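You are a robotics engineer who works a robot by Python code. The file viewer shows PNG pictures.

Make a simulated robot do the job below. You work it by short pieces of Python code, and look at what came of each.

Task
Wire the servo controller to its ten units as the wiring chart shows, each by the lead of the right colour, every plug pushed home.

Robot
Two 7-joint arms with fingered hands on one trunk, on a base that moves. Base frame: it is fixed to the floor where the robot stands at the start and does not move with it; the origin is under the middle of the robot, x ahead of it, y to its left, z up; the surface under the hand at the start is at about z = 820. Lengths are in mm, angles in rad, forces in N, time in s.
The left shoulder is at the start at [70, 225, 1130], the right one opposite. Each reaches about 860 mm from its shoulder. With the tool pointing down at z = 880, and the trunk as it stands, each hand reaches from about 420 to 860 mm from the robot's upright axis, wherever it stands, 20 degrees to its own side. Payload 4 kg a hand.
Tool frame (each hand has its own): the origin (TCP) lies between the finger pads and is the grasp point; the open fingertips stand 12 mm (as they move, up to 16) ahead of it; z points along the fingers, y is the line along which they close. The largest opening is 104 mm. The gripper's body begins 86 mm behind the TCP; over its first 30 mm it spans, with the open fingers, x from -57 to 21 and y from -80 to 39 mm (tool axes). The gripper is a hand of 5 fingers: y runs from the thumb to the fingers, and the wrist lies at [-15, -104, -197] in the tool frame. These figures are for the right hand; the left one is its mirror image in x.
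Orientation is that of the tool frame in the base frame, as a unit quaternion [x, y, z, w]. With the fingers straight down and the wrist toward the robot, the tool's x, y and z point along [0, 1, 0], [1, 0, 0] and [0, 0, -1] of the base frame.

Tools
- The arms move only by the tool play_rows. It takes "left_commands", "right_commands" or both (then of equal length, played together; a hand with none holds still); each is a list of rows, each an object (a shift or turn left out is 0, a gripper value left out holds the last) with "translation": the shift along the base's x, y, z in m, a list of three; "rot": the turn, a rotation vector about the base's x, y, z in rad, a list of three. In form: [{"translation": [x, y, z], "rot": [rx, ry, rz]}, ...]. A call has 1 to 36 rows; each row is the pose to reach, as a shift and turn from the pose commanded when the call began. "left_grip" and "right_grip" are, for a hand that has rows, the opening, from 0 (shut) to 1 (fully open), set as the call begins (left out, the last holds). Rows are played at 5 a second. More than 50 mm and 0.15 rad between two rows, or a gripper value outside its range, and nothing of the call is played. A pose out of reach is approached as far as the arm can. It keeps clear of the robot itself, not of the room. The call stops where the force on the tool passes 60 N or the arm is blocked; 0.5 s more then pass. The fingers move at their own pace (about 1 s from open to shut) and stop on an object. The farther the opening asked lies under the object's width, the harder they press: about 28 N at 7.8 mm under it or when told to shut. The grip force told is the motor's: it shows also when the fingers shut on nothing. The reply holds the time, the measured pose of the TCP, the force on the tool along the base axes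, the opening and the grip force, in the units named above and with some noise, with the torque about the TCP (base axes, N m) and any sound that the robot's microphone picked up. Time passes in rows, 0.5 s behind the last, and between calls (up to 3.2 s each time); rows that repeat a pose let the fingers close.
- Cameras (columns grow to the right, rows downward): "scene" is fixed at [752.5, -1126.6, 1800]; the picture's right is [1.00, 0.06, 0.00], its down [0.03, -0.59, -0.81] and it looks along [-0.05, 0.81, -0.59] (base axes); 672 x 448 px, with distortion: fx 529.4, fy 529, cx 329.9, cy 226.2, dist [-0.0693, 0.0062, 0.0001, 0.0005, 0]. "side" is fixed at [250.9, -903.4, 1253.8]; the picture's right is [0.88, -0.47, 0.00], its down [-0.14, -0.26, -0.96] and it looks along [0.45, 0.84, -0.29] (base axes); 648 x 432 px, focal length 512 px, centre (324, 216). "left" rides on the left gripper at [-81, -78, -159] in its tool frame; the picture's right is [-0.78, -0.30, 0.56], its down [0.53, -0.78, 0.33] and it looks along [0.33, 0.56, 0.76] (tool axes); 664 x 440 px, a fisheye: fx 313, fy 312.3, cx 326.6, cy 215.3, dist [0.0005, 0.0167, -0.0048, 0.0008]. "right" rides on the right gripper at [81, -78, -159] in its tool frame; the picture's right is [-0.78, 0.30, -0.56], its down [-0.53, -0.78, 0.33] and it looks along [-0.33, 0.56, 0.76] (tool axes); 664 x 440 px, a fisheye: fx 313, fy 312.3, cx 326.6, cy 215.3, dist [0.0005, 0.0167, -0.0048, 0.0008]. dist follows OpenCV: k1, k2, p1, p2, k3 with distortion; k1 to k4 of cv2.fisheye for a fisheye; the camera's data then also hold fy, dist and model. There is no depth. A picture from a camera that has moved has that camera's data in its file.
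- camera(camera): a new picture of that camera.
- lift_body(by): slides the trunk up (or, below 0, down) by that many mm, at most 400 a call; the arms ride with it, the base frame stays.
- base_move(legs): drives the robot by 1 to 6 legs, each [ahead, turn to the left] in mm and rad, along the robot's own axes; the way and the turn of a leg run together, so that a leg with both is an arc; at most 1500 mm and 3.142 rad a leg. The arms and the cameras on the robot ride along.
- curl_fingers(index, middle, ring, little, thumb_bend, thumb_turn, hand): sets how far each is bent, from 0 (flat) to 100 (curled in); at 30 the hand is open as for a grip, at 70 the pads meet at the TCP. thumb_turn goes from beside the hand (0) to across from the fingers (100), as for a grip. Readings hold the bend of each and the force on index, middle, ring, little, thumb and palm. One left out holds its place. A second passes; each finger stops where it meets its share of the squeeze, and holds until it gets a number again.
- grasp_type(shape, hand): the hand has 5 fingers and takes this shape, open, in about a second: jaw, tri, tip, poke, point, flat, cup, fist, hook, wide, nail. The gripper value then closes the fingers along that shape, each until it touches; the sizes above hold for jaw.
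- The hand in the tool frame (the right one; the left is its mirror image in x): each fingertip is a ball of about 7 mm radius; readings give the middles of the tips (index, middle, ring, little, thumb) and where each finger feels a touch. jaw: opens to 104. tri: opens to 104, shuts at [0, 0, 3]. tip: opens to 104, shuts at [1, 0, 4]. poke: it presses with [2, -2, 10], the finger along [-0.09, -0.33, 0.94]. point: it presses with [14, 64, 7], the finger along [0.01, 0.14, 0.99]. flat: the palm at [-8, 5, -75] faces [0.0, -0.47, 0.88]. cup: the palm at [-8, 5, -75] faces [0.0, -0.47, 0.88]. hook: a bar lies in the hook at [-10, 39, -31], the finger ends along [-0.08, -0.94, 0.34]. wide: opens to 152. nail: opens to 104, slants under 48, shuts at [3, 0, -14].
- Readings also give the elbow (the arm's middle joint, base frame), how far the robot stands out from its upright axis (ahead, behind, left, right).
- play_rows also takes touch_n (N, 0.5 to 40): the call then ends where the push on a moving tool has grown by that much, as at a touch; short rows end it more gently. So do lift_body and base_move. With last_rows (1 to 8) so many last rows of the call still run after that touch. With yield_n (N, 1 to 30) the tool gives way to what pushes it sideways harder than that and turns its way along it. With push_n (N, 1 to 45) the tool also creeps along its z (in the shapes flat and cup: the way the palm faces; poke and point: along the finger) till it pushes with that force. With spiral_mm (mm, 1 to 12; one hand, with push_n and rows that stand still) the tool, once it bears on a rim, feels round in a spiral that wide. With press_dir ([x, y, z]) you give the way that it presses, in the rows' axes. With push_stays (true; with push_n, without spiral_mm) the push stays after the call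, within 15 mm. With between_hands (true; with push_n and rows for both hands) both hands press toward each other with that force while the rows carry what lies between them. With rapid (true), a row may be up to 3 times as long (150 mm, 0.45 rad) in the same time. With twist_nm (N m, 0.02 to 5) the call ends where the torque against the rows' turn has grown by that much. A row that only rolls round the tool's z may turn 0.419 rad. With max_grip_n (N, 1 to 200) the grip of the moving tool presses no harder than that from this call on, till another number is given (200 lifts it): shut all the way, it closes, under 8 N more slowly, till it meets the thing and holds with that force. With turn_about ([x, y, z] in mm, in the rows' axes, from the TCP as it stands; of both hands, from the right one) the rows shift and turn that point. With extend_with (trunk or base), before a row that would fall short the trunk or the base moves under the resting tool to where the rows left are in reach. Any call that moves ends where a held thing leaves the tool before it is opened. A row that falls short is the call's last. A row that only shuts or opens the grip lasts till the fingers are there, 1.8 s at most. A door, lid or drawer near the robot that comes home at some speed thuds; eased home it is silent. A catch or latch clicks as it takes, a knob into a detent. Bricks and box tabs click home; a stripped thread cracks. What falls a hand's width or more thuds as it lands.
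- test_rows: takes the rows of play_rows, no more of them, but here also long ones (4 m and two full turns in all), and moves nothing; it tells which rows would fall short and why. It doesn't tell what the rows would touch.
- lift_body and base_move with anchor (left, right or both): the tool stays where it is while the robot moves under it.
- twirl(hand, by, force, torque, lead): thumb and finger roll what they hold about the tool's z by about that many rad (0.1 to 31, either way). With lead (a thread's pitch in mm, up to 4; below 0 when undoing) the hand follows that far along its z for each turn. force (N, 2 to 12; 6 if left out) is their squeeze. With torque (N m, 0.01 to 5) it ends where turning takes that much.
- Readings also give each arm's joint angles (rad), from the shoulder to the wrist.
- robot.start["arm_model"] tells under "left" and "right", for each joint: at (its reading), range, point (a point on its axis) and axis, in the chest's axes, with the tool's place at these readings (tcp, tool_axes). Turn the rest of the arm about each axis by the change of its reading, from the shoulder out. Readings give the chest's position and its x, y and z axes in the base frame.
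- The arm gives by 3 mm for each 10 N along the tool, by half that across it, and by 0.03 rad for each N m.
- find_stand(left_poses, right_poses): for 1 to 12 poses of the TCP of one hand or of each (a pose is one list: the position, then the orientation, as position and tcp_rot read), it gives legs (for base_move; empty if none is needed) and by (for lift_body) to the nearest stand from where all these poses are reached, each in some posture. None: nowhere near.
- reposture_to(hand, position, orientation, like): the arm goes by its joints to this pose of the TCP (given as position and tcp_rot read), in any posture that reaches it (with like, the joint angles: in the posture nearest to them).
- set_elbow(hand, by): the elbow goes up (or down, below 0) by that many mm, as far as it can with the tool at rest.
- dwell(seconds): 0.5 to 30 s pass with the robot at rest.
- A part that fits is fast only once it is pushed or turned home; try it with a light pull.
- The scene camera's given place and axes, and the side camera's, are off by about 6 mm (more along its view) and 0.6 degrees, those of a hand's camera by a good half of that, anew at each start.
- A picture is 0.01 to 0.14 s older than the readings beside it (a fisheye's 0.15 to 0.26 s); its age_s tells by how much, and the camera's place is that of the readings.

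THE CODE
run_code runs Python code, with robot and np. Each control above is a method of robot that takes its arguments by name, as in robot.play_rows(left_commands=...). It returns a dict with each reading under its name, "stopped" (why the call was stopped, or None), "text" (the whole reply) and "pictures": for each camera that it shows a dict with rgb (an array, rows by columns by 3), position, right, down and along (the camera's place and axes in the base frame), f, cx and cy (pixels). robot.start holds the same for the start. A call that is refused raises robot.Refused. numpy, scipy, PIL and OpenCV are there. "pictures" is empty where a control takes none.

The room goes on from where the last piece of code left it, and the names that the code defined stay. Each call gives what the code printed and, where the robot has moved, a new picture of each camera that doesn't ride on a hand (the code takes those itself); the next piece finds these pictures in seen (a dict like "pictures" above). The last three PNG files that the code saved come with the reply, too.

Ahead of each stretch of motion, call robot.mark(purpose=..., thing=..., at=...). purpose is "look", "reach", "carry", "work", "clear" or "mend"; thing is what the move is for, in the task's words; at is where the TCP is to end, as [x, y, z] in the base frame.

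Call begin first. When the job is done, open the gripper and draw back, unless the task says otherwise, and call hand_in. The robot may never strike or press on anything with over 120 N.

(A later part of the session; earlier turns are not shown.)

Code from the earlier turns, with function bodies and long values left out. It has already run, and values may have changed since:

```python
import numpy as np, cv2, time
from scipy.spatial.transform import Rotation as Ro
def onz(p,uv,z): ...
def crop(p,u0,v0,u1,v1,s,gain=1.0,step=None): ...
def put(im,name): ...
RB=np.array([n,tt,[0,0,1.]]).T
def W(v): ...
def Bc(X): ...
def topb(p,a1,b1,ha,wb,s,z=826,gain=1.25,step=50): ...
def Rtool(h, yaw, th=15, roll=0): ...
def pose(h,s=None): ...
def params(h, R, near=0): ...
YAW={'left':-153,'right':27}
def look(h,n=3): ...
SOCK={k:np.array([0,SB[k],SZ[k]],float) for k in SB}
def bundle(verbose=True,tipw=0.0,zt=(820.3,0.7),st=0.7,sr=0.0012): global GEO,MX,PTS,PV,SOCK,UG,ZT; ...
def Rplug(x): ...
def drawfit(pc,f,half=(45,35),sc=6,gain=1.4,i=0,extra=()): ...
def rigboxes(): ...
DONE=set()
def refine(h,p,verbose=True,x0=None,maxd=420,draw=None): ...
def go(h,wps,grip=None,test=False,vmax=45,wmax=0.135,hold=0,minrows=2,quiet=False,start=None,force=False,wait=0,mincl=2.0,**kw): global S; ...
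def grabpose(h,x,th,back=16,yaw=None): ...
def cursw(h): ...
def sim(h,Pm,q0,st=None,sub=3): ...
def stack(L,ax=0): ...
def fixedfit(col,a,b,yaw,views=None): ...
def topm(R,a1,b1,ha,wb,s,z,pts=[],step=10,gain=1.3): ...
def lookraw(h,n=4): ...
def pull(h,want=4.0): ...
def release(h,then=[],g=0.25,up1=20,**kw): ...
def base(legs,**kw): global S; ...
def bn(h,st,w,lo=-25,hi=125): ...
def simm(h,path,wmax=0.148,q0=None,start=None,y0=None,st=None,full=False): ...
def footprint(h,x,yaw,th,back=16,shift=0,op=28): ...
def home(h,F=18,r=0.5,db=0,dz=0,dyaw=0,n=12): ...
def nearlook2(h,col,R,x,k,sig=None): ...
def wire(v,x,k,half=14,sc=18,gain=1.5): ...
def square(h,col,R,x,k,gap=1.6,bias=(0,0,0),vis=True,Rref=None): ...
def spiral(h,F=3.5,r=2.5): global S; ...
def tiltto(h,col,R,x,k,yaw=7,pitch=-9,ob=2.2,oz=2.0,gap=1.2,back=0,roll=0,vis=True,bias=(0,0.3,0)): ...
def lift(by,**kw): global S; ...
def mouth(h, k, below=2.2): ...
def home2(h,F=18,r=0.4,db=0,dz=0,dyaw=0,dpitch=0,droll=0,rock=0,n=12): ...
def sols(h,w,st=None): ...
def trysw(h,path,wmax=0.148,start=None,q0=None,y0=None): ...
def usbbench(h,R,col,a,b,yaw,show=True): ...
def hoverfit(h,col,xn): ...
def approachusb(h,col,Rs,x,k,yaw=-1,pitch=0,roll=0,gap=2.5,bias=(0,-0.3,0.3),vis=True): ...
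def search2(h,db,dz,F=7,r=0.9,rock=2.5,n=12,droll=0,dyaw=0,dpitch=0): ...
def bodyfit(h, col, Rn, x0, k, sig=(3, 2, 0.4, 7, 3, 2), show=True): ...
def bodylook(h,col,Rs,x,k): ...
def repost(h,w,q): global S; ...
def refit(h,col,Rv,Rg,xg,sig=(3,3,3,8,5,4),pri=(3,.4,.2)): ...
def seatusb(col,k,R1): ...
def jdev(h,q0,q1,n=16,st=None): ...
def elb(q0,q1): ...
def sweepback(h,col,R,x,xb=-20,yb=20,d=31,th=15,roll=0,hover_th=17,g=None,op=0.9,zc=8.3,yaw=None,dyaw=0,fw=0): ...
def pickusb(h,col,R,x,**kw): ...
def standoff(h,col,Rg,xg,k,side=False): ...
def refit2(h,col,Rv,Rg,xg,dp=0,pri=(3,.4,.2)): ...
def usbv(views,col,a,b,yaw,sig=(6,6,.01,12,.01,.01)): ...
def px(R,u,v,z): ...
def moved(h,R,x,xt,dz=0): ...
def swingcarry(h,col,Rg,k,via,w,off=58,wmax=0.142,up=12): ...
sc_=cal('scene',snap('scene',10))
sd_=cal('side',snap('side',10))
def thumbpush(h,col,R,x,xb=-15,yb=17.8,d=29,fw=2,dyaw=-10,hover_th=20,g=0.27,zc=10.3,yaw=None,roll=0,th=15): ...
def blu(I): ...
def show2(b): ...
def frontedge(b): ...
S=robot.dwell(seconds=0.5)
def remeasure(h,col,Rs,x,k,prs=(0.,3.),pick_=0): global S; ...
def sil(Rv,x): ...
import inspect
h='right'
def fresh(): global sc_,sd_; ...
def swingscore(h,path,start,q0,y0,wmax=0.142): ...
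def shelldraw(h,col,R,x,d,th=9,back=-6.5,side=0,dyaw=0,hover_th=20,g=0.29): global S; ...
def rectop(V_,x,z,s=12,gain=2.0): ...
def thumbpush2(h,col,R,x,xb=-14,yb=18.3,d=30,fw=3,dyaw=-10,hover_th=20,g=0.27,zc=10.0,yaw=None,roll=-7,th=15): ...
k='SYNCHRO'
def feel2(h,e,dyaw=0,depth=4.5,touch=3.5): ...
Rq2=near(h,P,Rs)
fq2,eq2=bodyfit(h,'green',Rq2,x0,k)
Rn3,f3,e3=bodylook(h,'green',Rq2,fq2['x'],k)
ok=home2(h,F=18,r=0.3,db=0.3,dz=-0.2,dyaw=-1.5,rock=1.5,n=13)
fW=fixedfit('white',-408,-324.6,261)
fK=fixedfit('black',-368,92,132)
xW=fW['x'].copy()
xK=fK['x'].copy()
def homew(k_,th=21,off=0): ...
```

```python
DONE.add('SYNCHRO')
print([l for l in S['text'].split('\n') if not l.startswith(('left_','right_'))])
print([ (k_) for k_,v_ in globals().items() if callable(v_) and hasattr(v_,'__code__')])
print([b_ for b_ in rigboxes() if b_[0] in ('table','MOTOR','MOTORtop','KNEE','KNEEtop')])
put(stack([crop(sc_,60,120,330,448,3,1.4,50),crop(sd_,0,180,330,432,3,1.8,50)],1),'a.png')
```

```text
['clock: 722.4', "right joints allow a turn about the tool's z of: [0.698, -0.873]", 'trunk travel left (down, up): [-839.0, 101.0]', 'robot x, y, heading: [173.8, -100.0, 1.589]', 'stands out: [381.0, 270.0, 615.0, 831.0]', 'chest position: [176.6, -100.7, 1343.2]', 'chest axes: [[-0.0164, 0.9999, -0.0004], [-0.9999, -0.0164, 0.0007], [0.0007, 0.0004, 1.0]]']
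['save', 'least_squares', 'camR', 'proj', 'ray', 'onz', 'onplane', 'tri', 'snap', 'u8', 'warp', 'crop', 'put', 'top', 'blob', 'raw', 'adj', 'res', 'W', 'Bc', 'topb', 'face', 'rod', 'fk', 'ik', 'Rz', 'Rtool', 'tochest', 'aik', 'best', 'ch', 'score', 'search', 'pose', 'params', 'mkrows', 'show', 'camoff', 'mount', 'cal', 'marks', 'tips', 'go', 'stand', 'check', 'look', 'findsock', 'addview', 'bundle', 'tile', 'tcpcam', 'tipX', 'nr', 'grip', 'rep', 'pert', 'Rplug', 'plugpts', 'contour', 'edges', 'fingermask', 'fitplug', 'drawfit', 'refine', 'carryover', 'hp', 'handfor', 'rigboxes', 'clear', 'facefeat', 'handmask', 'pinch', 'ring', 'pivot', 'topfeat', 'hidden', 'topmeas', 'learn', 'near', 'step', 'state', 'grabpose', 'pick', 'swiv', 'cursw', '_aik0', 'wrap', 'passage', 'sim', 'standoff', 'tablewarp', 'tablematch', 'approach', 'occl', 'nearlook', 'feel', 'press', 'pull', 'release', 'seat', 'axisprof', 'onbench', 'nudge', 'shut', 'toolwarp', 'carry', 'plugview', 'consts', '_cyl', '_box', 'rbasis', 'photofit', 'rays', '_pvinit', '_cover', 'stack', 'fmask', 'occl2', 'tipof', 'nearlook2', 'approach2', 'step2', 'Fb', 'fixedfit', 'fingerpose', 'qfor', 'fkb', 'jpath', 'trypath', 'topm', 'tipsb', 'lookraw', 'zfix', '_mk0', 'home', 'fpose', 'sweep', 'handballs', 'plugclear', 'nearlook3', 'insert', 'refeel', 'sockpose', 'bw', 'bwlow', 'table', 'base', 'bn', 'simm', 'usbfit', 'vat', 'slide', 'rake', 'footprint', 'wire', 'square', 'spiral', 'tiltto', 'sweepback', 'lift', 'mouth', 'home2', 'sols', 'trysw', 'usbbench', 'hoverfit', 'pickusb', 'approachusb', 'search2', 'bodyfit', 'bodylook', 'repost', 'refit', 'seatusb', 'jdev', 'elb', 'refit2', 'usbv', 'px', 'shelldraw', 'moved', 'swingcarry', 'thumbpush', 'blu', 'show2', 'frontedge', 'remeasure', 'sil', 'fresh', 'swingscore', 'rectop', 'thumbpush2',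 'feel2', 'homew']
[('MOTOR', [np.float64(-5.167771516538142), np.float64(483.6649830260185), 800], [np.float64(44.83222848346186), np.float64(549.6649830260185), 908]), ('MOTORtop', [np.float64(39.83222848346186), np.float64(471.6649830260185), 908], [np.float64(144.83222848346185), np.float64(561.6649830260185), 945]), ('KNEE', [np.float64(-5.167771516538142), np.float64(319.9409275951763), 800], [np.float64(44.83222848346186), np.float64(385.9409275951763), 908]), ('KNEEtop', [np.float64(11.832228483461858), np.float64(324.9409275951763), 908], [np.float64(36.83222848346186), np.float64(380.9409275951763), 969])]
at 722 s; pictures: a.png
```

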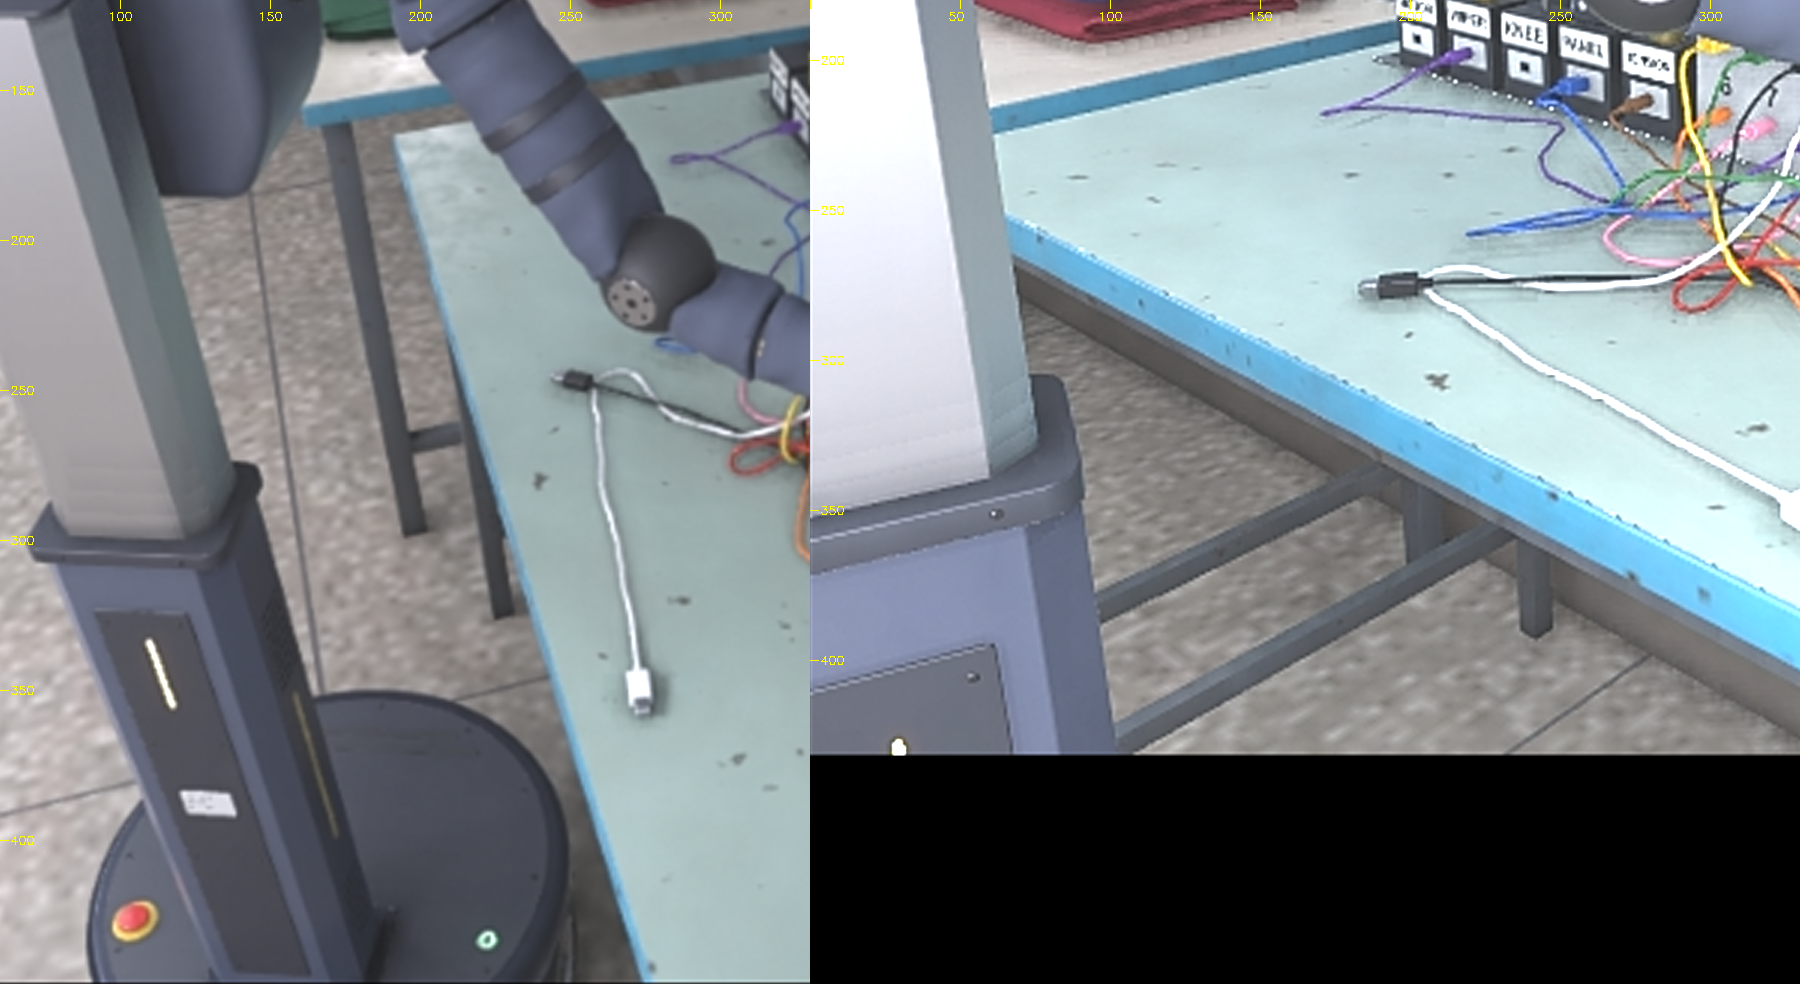

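```python
for nm,uv,z_ in (('leg',(228,326),0),('leg2',(198,298),0),('bench corner',(192,165),ZT),('table2 corner',(162,156),830),('base rim front',(185,350),280),('base rim right',(249,405),280),('base rim left',(89,425),280)):
    try: print(nm,Bc(onz(sc_,uv,z_)).round())
    except Exception as ex: print(ex)
print('left hand',Bc(S['left_position']),Bc(S['left_elbow']))
for hd,a_,b_ in ((68,-708,31),(68,-660,150),(68,-645,187),(68,-630,224),(60,-630,170),(60,-610,200),(75,-665,170),(75,-650,230),(80,-665,200)):
  for z_ in (1300,1344,1400):
    st_=(a_,b_,hd,z_)
    print(hd,a_,b_,z_,'W2',bn(h,st_,grabpose(h,xW,21,18),lo=20),bn(h,st_,grabpose(h,xW,21,18)+[0,0,40,0,0,0],lo=20),'K2',bn(h,st_,grabpose(h,xK,21,18),lo=0),bn(h,st_,grabpose(h,xK,21,18)+[0,0,40,0,0,0],lo=0),'KNEE',bn(h,st_,homew('KNEE'),lo=-10),bn(h,st_,homew('KNEE',off=58),lo=-10),'MOTOR',bn(h,st_,homew('MOTOR'),lo=-10),bn(h,st_,homew('MOTOR',off=58),lo=-10))
```

```text
leg [-428.  588.    0.]
leg2 [-529.  817.    0.]
bench corner [-461.  641.  819.]
table2 corner [-561.  730.  830.]
base rim front [-623.  254.  280.]
base rim right [-454.  -56.  280.]
base rim left [-965.   37.  280.]
left hand [-985.68  504.56 1028.1 ] [-1166.51   352.3   1269.1 ]
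68 -708 31 1300 W2 0.11 0.03 K2 0.22 0.18 KNEE -0.12 0.2 MOTOR -9 -9
68 -708 31 1344 W2 0.19 0.12 K2 0.25 0.23 KNEE -9 0.05 MOTOR -9 -9
68 -708 31 1400 W2 0.24 0.19 K2 0.33 0.26 KNEE -9 -9 MOTOR -9 -9
68 -660 150 1300 W2 0.19 0.09 K2 0.03 -0.01 KNEE 0.18 0.32 MOTOR -9 0.17
68 -660 150 1344 W2 0.31 0.2 K2 0.09 0.04 KNEE 0.28 0.3 MOTOR -9 -0.14
68 -660 150 1400 W2 0.43 0.35 K2 0.16 0.12 KNEE 0.42 0.32 MOTOR -9 -9
68 -645 187 1300 W2 0.26 0.16 K2 0.01 -0.05 KNEE 0.22 0.4 MOTOR 0.2 0.14
68 -645 187 1344 W2 0.36 0.27 K2 0.05 0.01 KNEE 0.28 0.38 MOTOR 0.0 0.2
68 -645 187 1400 W2 0.47 0.41 K2 0.14 0.07 KNEE 0.41 0.34 MOTOR -9 -0.09
68 -630 224 1300 W2 0.33 0.24 K2 -0.02 -0.07 KNEE 0.29 0.41 MOTOR 0.13 0.27
68 -630 224 1344 W2 0.43 0.34 K2 0.04 -0.02 KNEE 0.29 0.46 MOTOR 0.24 0.23
68 -630 224 1400 W2 0.32 0.46 K2 0.11 0.07 KNEE 0.39 0.42 MOTOR 0.03 0.28
60 -630 170 1300 W2 0.2 0.1 K2 0.04 -0.01 KNEE 0.2 0.37 MOTOR -9 0.14
60 -630 170 1344 W2 0.32 0.22 K2 0.09 0.04 KNEE 0.24 0.36 MOTOR -9 -0.14
60 -630 170 1400 W2 0.42 0.37 K2 0.16 0.12 KNEE 0.38 0.3 MOTOR -9 -9
60 -610 200 1300 W2 0.27 0.17 K2 0.0 -0.06 KNEE 0.3 0.41 MOTOR 0.16 0.17
60 -610 200 1344 W2 0.39 0.28 K2 0.05 0.01 KNEE 0.28 0.44 MOTOR -0.01 0.17
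60 -610 200 1400 W2 0.44 0.43 K2 0.13 0.08 KNEE 0.35 0.41 MOTOR -9 -0.14
75 -665 170 1300 W2 0.25 0.16 K2 -0.01 -0.07 KNEE 0.22 0.35 MOTOR 0.23 0.11
75 -665 170 1344 W2 0.35 0.25 K2 0.04 -0.01 KNEE 0.31 0.33 MOTOR -0.02 0.22
75 -665 170 1400 W2 0.42 0.4 K2 0.12 0.07 KNEE 0.45 0.36 MOTOR -9 -0.08
75 -650 230 1300 W2 0.37 0.26 K2 -0.02 -0.05 KNEE 0.26 0.42 MOTOR 0.16 0.28
75 -650 230 1344 W2 0.4 0.38 K2 0.04 -0.01 KNEE 0.35 0.41 MOTOR 0.26 0.24
75 -650 230 1400 W2 -9 0.24 K2 0.11 0.06 KNEE 0.44 0.38 MOTOR 0.25 0.31
80 -665 200 1300 W2 0.33 0.23 K2 -0.01 -0.06 KNEE 0.27 0.36 MOTOR 0.19 0.21
80 -665 200 1344 W2 0.44 0.34 K2 0.05 -0.01 KNEE 0.36 0.35 MOTOR 0.3 0.19
80 -665 200 1400 W2 -0.11 0.31 K2 0.14 0.06 KNEE 0.49 0.37 MOTOR 0.01 0.34
at 722 s; pictures: none, as the robot has not moved
```

```python
stN=(-668,200,80,1344)
print('W2'); sols(h,grabpose(h,xW,21,18),stN)
print('MOTOR'); sols(h,homew('MOTOR'),stN)
print('KNEE'); sols(h,homew('KNEE'),stN)
print('K2 here'); sols(h,grabpose(h,xK,21,18))
def pq(w): return np.r_[W(w[:3]),Ro.from_matrix(RB@Rtool(h,*w[3:])).as_quat()].tolist()
r_=robot.find_stand(right_poses=[pq(homew('MOTOR')),pq(homew('MOTOR',off=58)),pq(homew('KNEE')),pq(grabpose(h,xW,21,18))]); print(r_['text'])
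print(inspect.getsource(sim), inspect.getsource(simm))
```

```text
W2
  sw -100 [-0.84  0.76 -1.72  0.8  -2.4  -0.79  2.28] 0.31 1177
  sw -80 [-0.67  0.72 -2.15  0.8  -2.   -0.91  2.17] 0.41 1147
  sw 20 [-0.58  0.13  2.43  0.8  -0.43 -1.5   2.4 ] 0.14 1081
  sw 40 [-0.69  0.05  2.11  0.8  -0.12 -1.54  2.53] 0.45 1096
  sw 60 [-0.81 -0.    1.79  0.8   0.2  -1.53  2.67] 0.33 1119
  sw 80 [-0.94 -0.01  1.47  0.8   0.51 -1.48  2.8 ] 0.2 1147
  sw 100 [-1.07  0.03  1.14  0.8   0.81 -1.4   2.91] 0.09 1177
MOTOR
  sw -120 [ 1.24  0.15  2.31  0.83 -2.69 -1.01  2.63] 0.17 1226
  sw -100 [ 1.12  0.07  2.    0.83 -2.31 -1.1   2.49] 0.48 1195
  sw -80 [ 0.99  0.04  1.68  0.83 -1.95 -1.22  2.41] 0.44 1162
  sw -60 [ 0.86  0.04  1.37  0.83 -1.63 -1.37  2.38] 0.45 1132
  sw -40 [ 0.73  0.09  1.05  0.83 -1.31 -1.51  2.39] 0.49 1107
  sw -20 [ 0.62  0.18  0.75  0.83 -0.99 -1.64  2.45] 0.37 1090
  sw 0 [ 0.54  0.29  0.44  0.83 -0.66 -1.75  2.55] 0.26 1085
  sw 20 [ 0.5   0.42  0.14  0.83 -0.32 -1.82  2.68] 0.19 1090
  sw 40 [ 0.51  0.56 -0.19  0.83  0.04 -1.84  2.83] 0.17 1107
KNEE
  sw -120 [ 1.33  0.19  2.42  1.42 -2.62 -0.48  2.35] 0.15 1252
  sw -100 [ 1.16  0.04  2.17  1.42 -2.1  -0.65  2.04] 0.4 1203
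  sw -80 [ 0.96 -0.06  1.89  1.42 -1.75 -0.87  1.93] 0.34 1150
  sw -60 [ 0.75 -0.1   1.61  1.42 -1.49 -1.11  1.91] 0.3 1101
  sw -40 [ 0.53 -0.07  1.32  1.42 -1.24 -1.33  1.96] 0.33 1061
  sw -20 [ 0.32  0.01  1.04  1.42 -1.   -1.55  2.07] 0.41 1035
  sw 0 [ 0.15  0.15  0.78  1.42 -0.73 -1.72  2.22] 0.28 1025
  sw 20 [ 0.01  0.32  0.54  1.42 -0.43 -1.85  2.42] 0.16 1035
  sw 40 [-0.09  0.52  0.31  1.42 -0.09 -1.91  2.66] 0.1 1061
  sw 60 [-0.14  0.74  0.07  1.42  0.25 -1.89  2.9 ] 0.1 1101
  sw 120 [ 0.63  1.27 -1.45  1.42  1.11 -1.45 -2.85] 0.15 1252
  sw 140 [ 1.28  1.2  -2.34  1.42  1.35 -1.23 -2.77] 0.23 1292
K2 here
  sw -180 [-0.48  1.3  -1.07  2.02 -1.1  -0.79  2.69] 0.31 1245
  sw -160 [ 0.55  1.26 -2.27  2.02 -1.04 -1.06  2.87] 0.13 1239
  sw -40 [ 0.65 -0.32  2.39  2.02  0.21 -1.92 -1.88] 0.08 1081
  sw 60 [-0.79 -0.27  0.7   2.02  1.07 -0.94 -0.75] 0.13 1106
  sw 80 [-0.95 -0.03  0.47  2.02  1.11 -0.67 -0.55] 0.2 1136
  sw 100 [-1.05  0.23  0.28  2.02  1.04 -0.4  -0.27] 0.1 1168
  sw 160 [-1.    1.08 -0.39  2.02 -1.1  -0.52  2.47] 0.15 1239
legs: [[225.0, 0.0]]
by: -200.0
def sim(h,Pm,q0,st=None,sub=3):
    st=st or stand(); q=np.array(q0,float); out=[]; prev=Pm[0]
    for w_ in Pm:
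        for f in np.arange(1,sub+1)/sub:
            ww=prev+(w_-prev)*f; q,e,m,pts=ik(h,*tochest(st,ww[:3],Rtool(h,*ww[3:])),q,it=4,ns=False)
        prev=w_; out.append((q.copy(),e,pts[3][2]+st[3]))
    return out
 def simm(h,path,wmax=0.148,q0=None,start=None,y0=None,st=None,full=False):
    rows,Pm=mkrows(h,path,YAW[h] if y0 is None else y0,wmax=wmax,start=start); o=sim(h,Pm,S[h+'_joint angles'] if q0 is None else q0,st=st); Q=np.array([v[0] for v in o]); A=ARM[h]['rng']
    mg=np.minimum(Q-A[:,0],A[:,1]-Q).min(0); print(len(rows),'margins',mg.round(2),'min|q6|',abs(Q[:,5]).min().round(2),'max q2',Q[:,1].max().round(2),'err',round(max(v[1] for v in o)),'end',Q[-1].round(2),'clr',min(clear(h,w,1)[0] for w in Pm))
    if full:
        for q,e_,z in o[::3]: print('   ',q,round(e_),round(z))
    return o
at 722 s; pictures: scene, side
```

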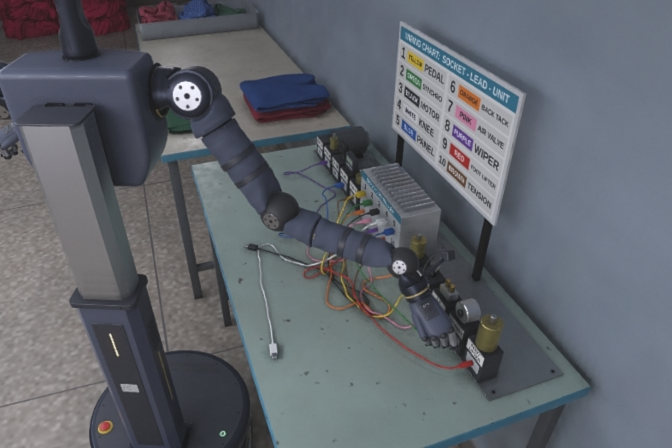

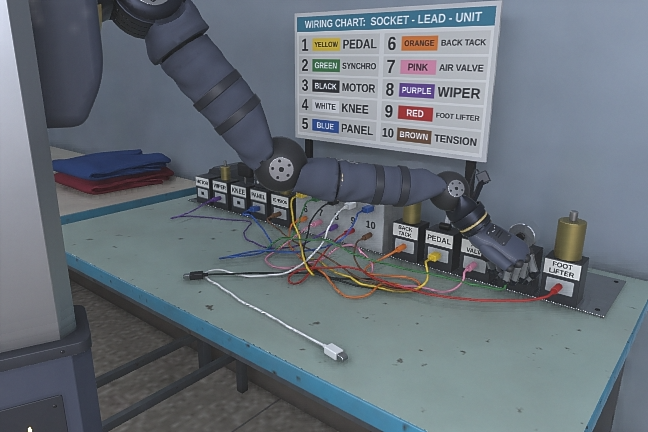

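```python
p_,R_=pose(h); e_=params(h,R_,YAW[h]); up=-R_[:,2]; up[0]=0; up/=np.linalg.norm(up)
pre=[np.r_[p_+up*20+[-3,0,0],e_],np.r_[p_+up*45+[-22,0,0],e_],np.array([-120,-410,930,18,20,0.])]
xK[3]=138; wK=grabpose(h,xK,20,17)+[0,0,30,0,0,0]; print(wK)
for via in ([[-215,-200,965,65,20,5],[-320,10,910,120,20,4]],[[-215,-200,965,65,20,10],[-310,10,900,120,21,10]]):
    via=[np.array(v,float) for v in via]; o_,Pm=trysw(h,pre+via+[wK],wmax=0.135)
    print([round(v[2]) for v in o_[::3]])
```

```text
[-358.6    79.61  844.02  138.     20.      0.  ]
22 [0.49 0.   0.53 0.18 1.89 0.4  1.9 ] err 184 end [-0.66 -0.4   0.91  2.15  0.97 -1.13 -0.78] clr (14.7, 'thIP', 'SYNCHRO') dq 0.31 right hand would fall short: row 16, 17, 18, 19, 20, 21, 22 (row 16: the arm would meet the robot's body; short by 4.0 mm and 0.017 rad; another postu
[1076, 1044, 1037, 1040, 1050, 1049, 1038, 1091]
22 [0.4  0.   0.53 0.24 1.87 0.43 1.9 ] err 67 end [-0.76 -0.4   0.8   2.15  1.   -1.02 -0.71] clr (14.8, 'thIP', 'SYNCHRO') dq 0.22 every row is in reach
[1076, 1043, 1039, 1041, 1046, 1052, 1059, 1109]
at 722 s; pictures: scene, side
```

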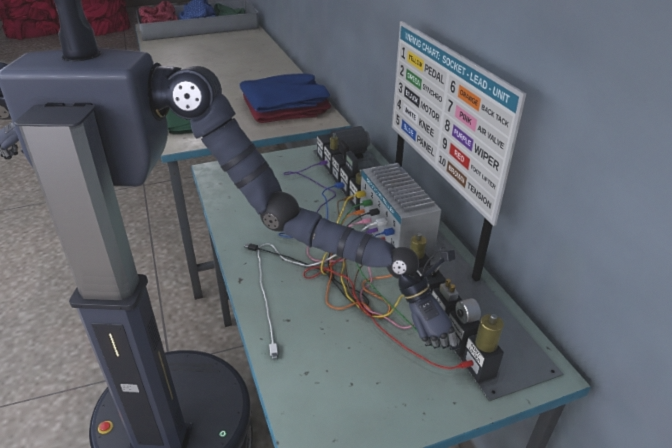

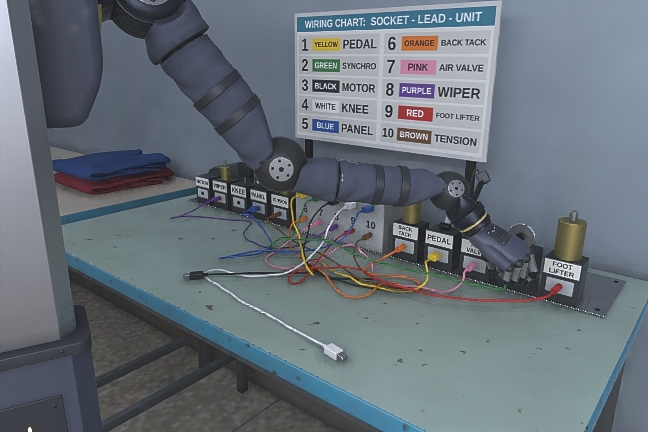

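```python
robot.mark(purpose='clear',thing='green plug in SYNCHRO',at=W(pre[-1][:3]).tolist())
release(h,then=[pre[-1]],g=0.27,hold=1)
P=look(h,5); R1=refine(h,P); R1['h']=h; f_=seatusb('green','SYNCHRO',R1)
put(stack([drawfit(R1,f_,(60,40),5,gain=1.8),crop(R1,0,0,664,440,1,1.3,100)],1),'a.png')
for via in ([[-200,-220,965,70,20,12],[-270,-10,925,130,21,15]],[[-190,-220,965,80,20,15],[-260,0,925,140,21,18],[-335,65,875,140,20,8]],[[-190,-220,965,80,20,15],[-250,0,935,150,21,18],[-335,65,875,145,20,8]]):
    via=[np.array(v,float) for v in via]; o_,Pm=trysw(h,via+[wK],wmax=0.135); print([round(v[2]) for v in o_[::3]])
```

```text
right t 726.2 p [-121.51 -410.68  929.9 ] ypr [17.89 20.15 -0.01] F [0.17 0.15 0.2 ] T [ 0.01  0.01 -0.01] open 28.3 grip 0.0 stopped None
   q [-0.311, 0.187, 2.039, 1.56, 0.178, -1.138, 0.585] elbow [-441.78 -114.78 1038.2 ] ff [0.0, 0.1, 0.1, 0.0, 0.0, 0.1] chest [-706.98   30.55 1343.8 ]
refine n 282 ['AIR', 'BACK', 'FOOT', 'PEDAL', 'SYNCHRO'] [ 1.92 -0.76 -1.54] [-0.12 -0.1   0.  ] sd [0.29 0.32 0.2 ] med 0.1 bias [-0.02  0.  ]
seat green SYNCHRO gap 0.53 [-0.33 -0.43 -0.82] 2.67
21 [0.43 0.   0.53 0.29 1.88 0.24 2.25] err 50 end [-0.72 -0.4   0.83  2.14  0.99 -1.06 -0.73] clr (109.8, 'idxPIP', 'SYNCHROtop') dq 0.21 every row is in reach
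[1040, 1042, 1046, 1048, 1048, 1043, 1062]
23 [0.42 0.   0.53 0.28 1.85 0.17 2.28] err 40 end [-0.73 -0.4   0.82  2.14  0.99 -1.05 -0.72] clr (108.1, 'idxPIP', 'SYNCHROtop') dq 0.23 every row is in reach
[1041, 1048, 1055, 1056, 1056, 1052, 1042, 1086]
24 [0.42 0.   0.53 0.3  1.81 0.12 2.26] err 37 end [-0.73 -0.4   0.82  2.14  0.99 -1.05 -0.73] clr (108.5, 'idxPIP', 'SYNCHROtop') dq 0.21 every row is in reach
[1041, 1047, 1054, 1057, 1059, 1058, 1045, 1068]
at 726 s; pictures: scene, side, a.png
```

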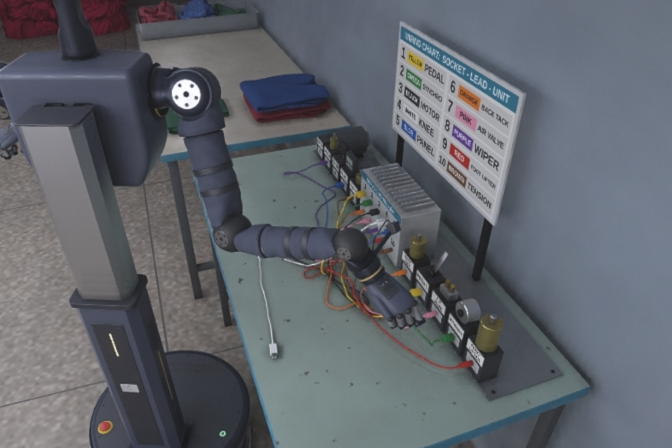

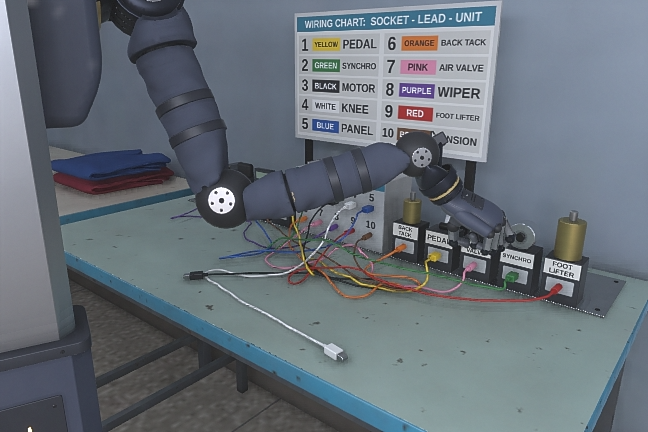

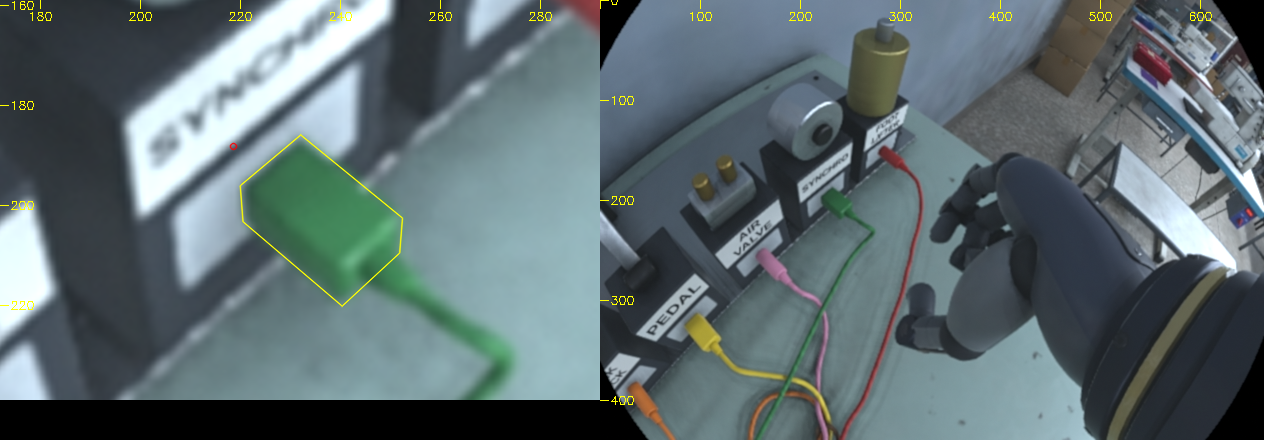

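```python
via=[np.array(v,float) for v in [[-195,-215,970,75,20,13],[-260,0,925,140,21,18],[-335,65,875,140,20,8]]]
trysw(h,via+[wK,wK-[0,0,33,0,0,0],wK+[20,20,40,-10,0,5]],wmax=0.135)
robot.mark(purpose='reach',thing='second black plug',at=W(wK[:3]).tolist())
go(h,via[:1],wmax=0.135); print(cursw(h)[0])
R2=lookraw(h,8); put(crop(R2,60,120,420,440,3.6,1.6,50),'a.png'); put(topb(R2,-40,50,230,380,3.5,z=828,gain=1.6,step=20),'b.png')
```

```text
25 [0.45 0.   0.53 0.2  1.85 0.17 2.2 ] err 56 end [-0.7  -0.4   0.78  2.31  0.74 -1.12 -0.31] clr (109.2, 'idxPIP', 'SYNCHROtop') dq 0.29 every row is in reach
right t 728.5 p [-195.1 -213.9  972.4] ypr [74.99 19.56 13.09] F [ 0.25  0.33 -0.9 ] T [ 0.01 -0.01  0.01] open 28.3 grip 0.0 stopped None
   q [-0.449, -0.03, 1.887, 1.963, 0.859, -1.653, 0.012] elbow [-519.37 -130.2  1051.3 ] ff [0.0, 0.0, 0.0, 0.0, 0.0, 0.1] chest [-707.15   30.41 1343.8 ]
29
at 729 s; pictures: scene, side, a.png, b.png
```

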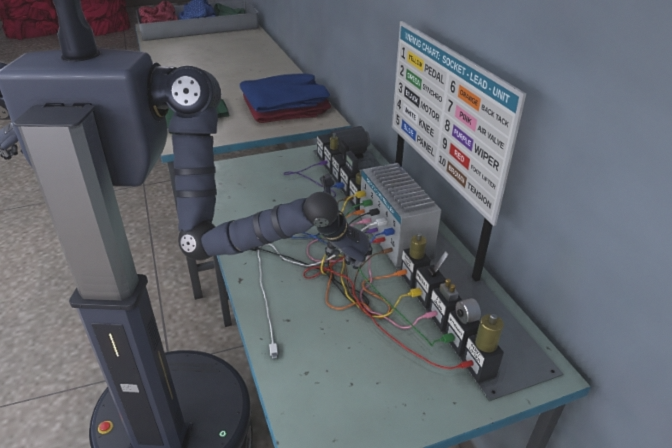

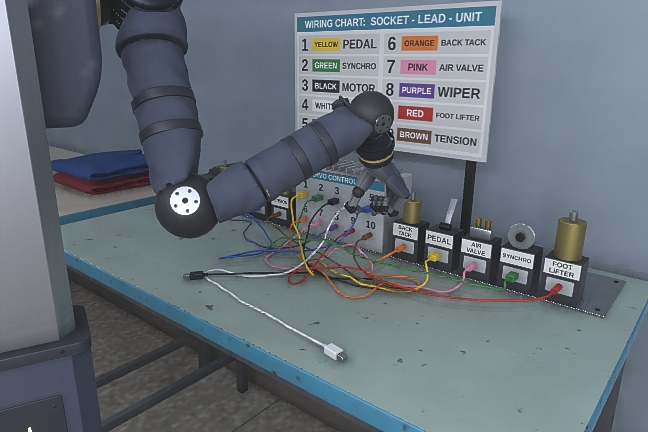

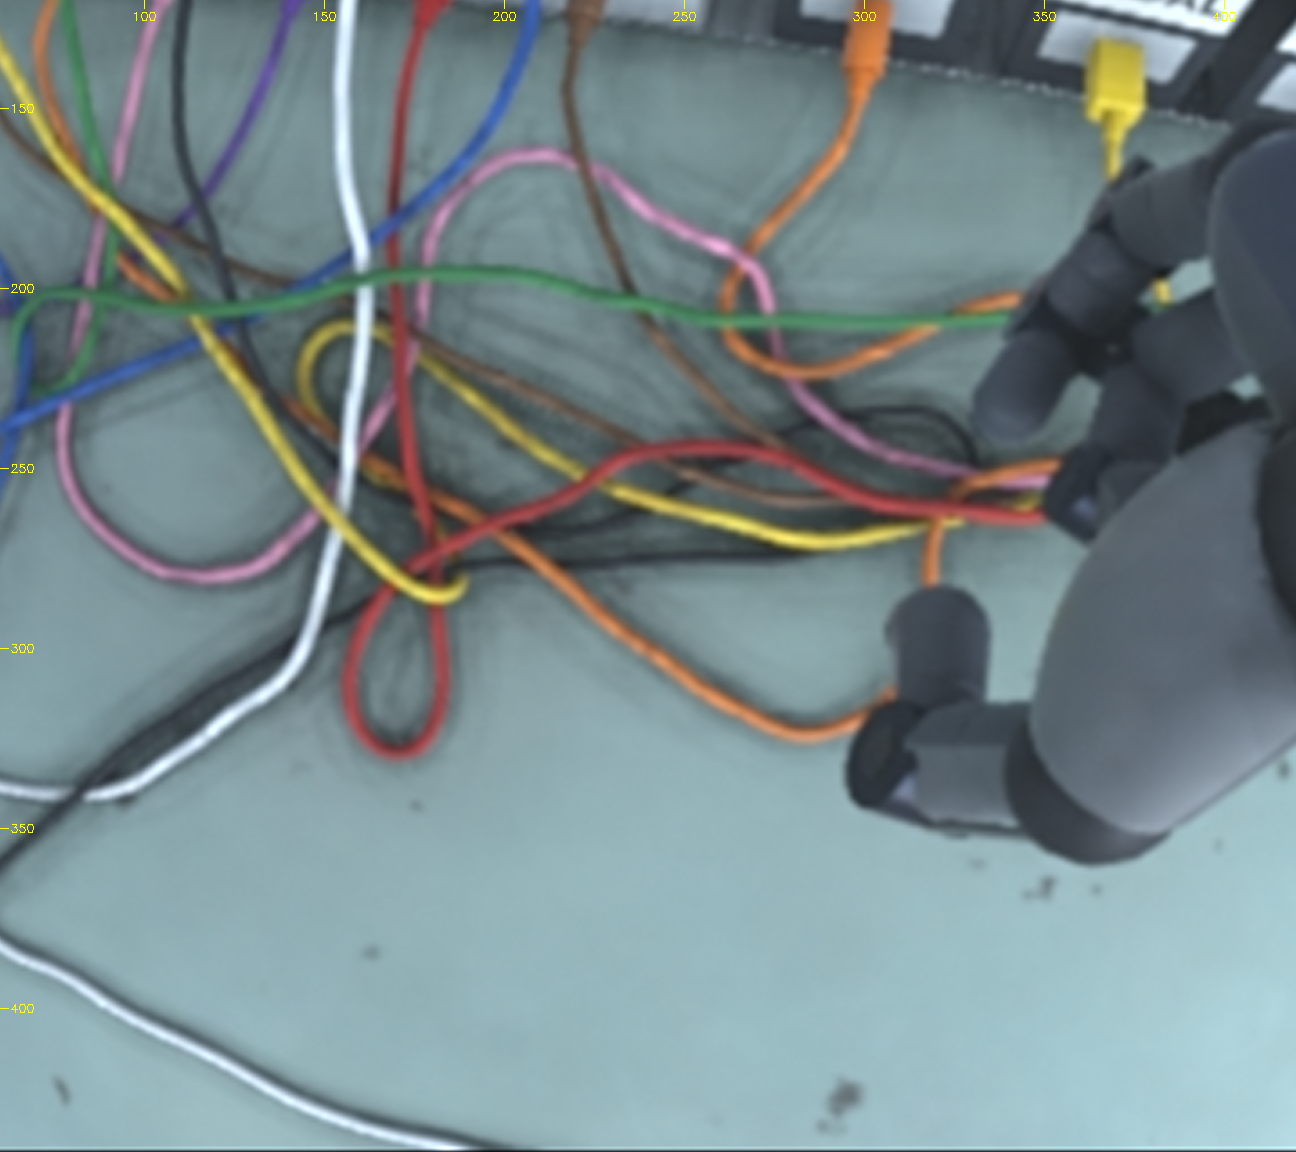

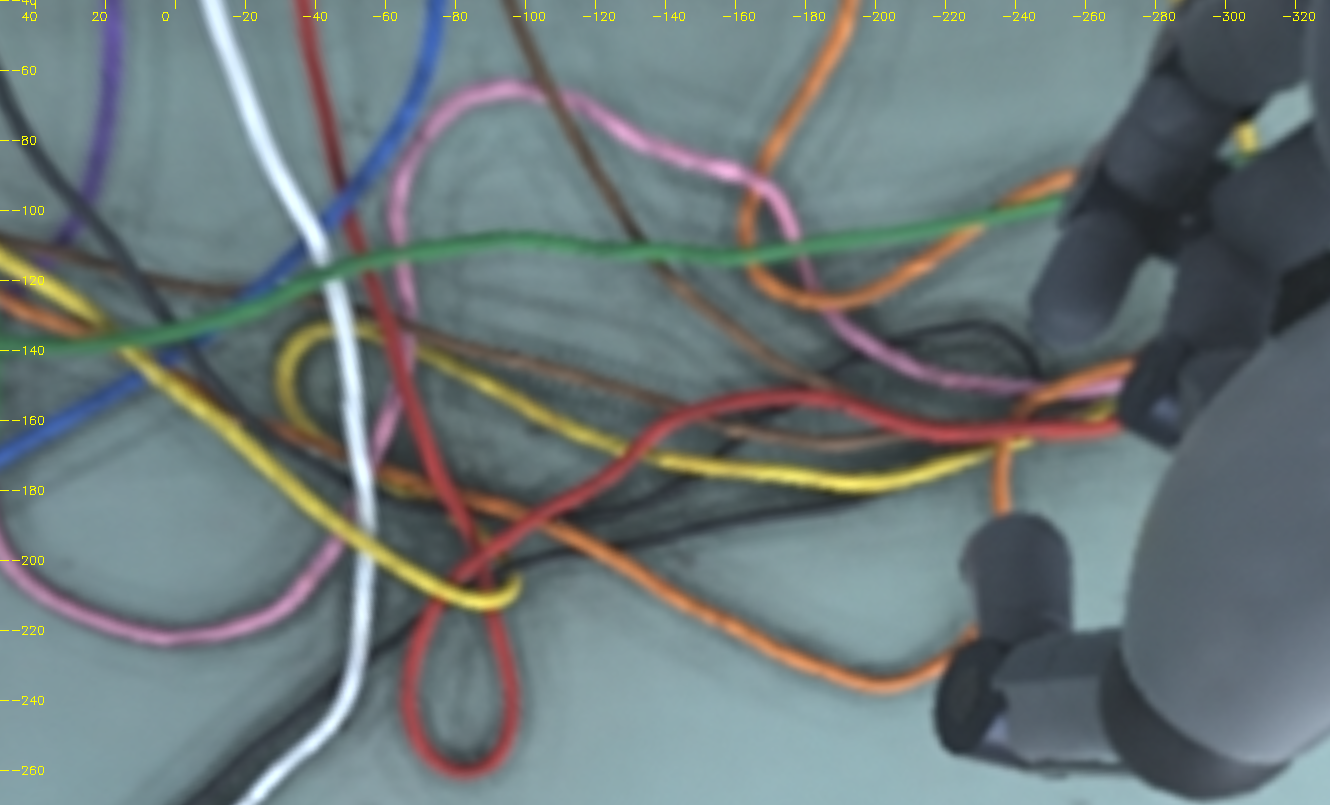

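```python
trysw(h,via[1:]+[wK,wK-[0,0,33,0,0,0],wK+[20,20,40,-10,0,5]],wmax=0.135)
go(h,via[1:]+[wK],wmax=0.135,hold=3,vmax=34,grip=0.27); print(cursw(h)[0])
R,f=hoverfit(h,'black',xK)
fresh(); x=f['x'].copy(); pts=[(x[:3]+Rplug(x)@[-18,s_,0],r_) for s_,r_ in ((21,8),(43,9.5),(-21,7),(-38,8))]
put(np.hstack([topm(R,-280,170,170,170,3,ZT+3,pts=pts,step=20,gain=1.6),topm(sc_,-280,170,170,170,3,ZT+3,pts=pts,step=20),rectop(R,x,ZT+12.4,s=8,gain=2.6)[:288].repeat(1,0) if False else np.zeros((510,1,3),np.uint8)]),'b.png')
```

```text
18 [0.45 0.   0.69 0.2  1.83 0.15 2.2 ] err 55 end [-0.7  -0.4   0.78  2.31  0.74 -1.12 -0.31] clr (132.7, 'litMCP', 'ctrl') dq 0.3 every row is in reach
right t 732.4 p [-355.78   79.46  842.8 ] ypr [137.93  20.22  -0.11] F [ 0.28 -0.12  0.  ] T [-0.02 -0.04  0.01] open 28.3 grip 0.1 stopped None
   q [-0.972, -0.113, 0.524, 2.129, 1.023, -0.707, -0.449] elbow [-597.25 -221.86 1144.4 ] ff [0.1, 0.0, 0.1, 0.1, 0.0, 0.1] chest [-707.34   30.48 1344.  ]
75
black [-375.45   89.02  825.57  139.16] 0.17 44
black [-375.32   88.49  825.57  141.62] 2.02 1747
black [-373.01   90.18  825.57  127.7 ] 3.0 1652
at 732 s; pictures: scene, side, a.png, b.png
```

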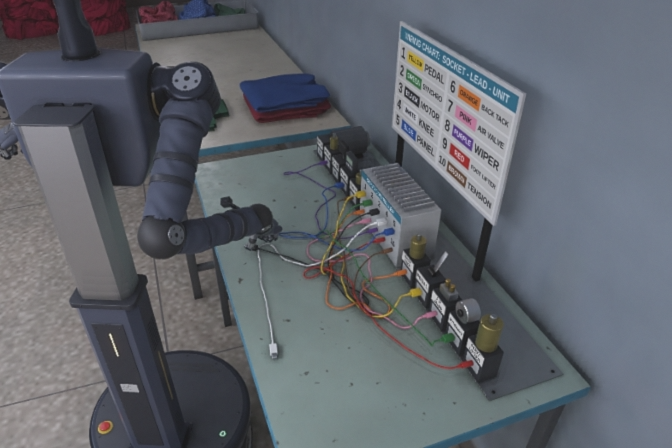

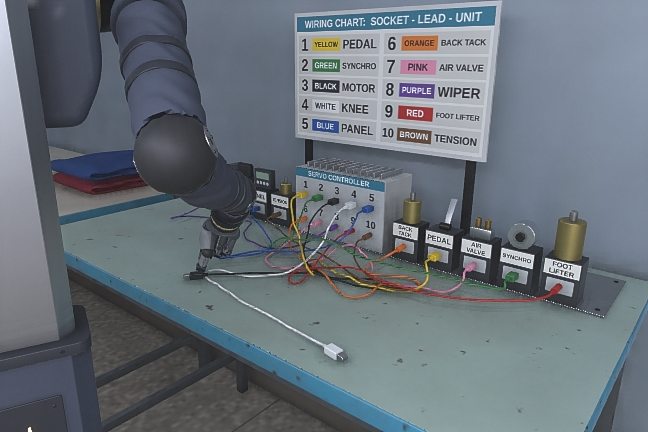

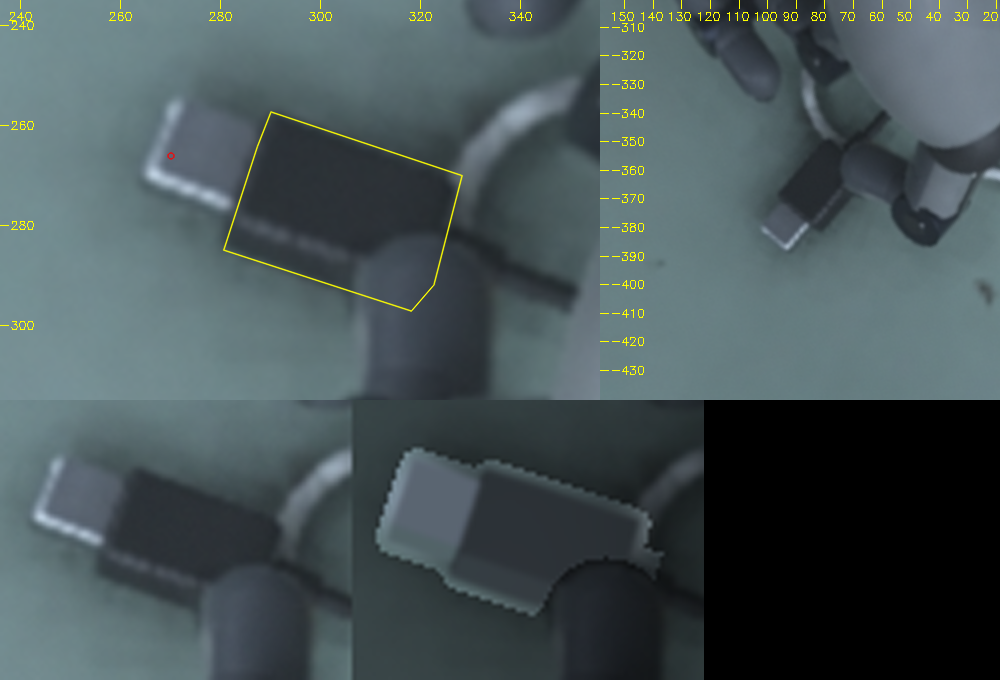

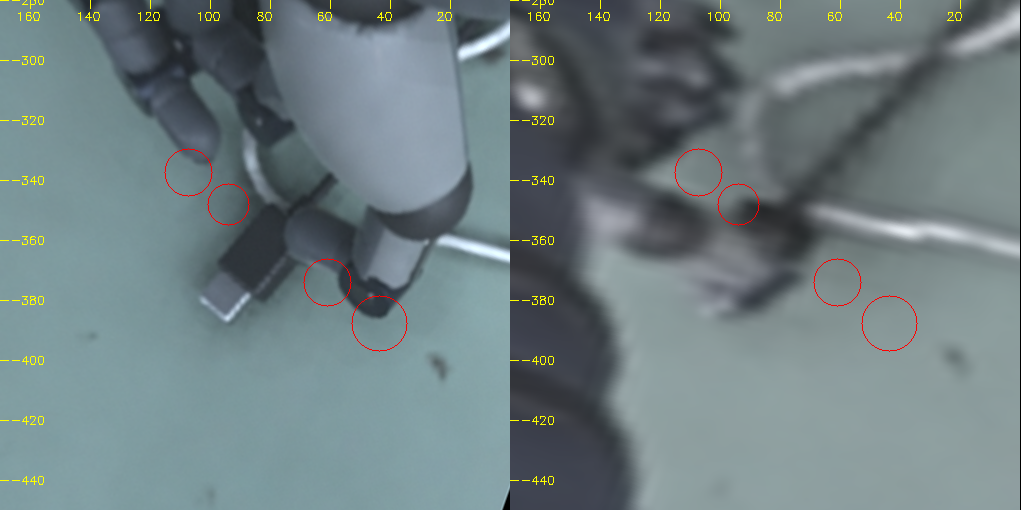

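```python
x=np.array([-375.4,88.8,ZT+6.2,140.3,0,0.])
Rg,fg=pickusb(h,'black',R,x,th=20,back=17.5)
print(S[h+'_fingertips'][0],S[h+'_fingertips'][4],S.get(h+'_touch'),S[h+'_grip_force'])
```

```text
grab [-362.82   79.91  814.02  140.3    20.      0.  ] [(281.2, 'litMCP', 'ctrl'), (291.7, 'lit', 'ctrl')]
   >> stopped in row 9 (right hand): the force on the tool changed by as much as was asked; the commanded pose now lies on the row's line, as far along as the tool got
   at [-362.89   80.63  813.9 ] tips [1.5, 22.4, -14.4] [2.3, -22.3, -15.3] [None, None, None, None, [-2.1, -25.0, -6.7]]
right t 737.7 p [-363.     82.42  813.6 ] ypr [140.4   19.93  -0.23] F [-0.03 -0.32  4.9 ] T [-0.02 -0.01  0.02] open 10.7 grip 28.6 stopped None
   q [-0.99, 0.017, 0.398, 2.033, 1.035, -0.55, -0.431] elbow [-561.19 -238.25 1146.6 ] ff [26.2, 0.0, 0.0, 0.1, 26.5, 0.0] chest [-707.47   30.43 1344.1 ]
   tips [2.9, 12.8, -13.3] [3.0, -14.5, -15.2] [[-0.7, 8.1, -8.9], None, None, None, [1.5, -9.6, -9.5]]
held [-373.32   88.48  825.57  136.13    0.     -0.  ] 0.25 17 dz -2.6 pinch in plug [-14.77   0.29   2.  ]
photo [-374.3    88.96  825.57  138.44    0.     -0.  ] 1.71 pinch in plug [-15.8    0.59   2.  ]
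photo [-374.57   89.04  825.57  140.92    0.      0.  ] 1.71 pinch in plug [-16.02   1.17   2.  ]
[2.9, 12.8, -13.3] [3.0, -14.5, -15.2] [[-0.7, 8.1, -8.9], None, None, None, [1.5, -9.6, -9.5]] 28.6
at 738 s; pictures: scene, side, a.png
```

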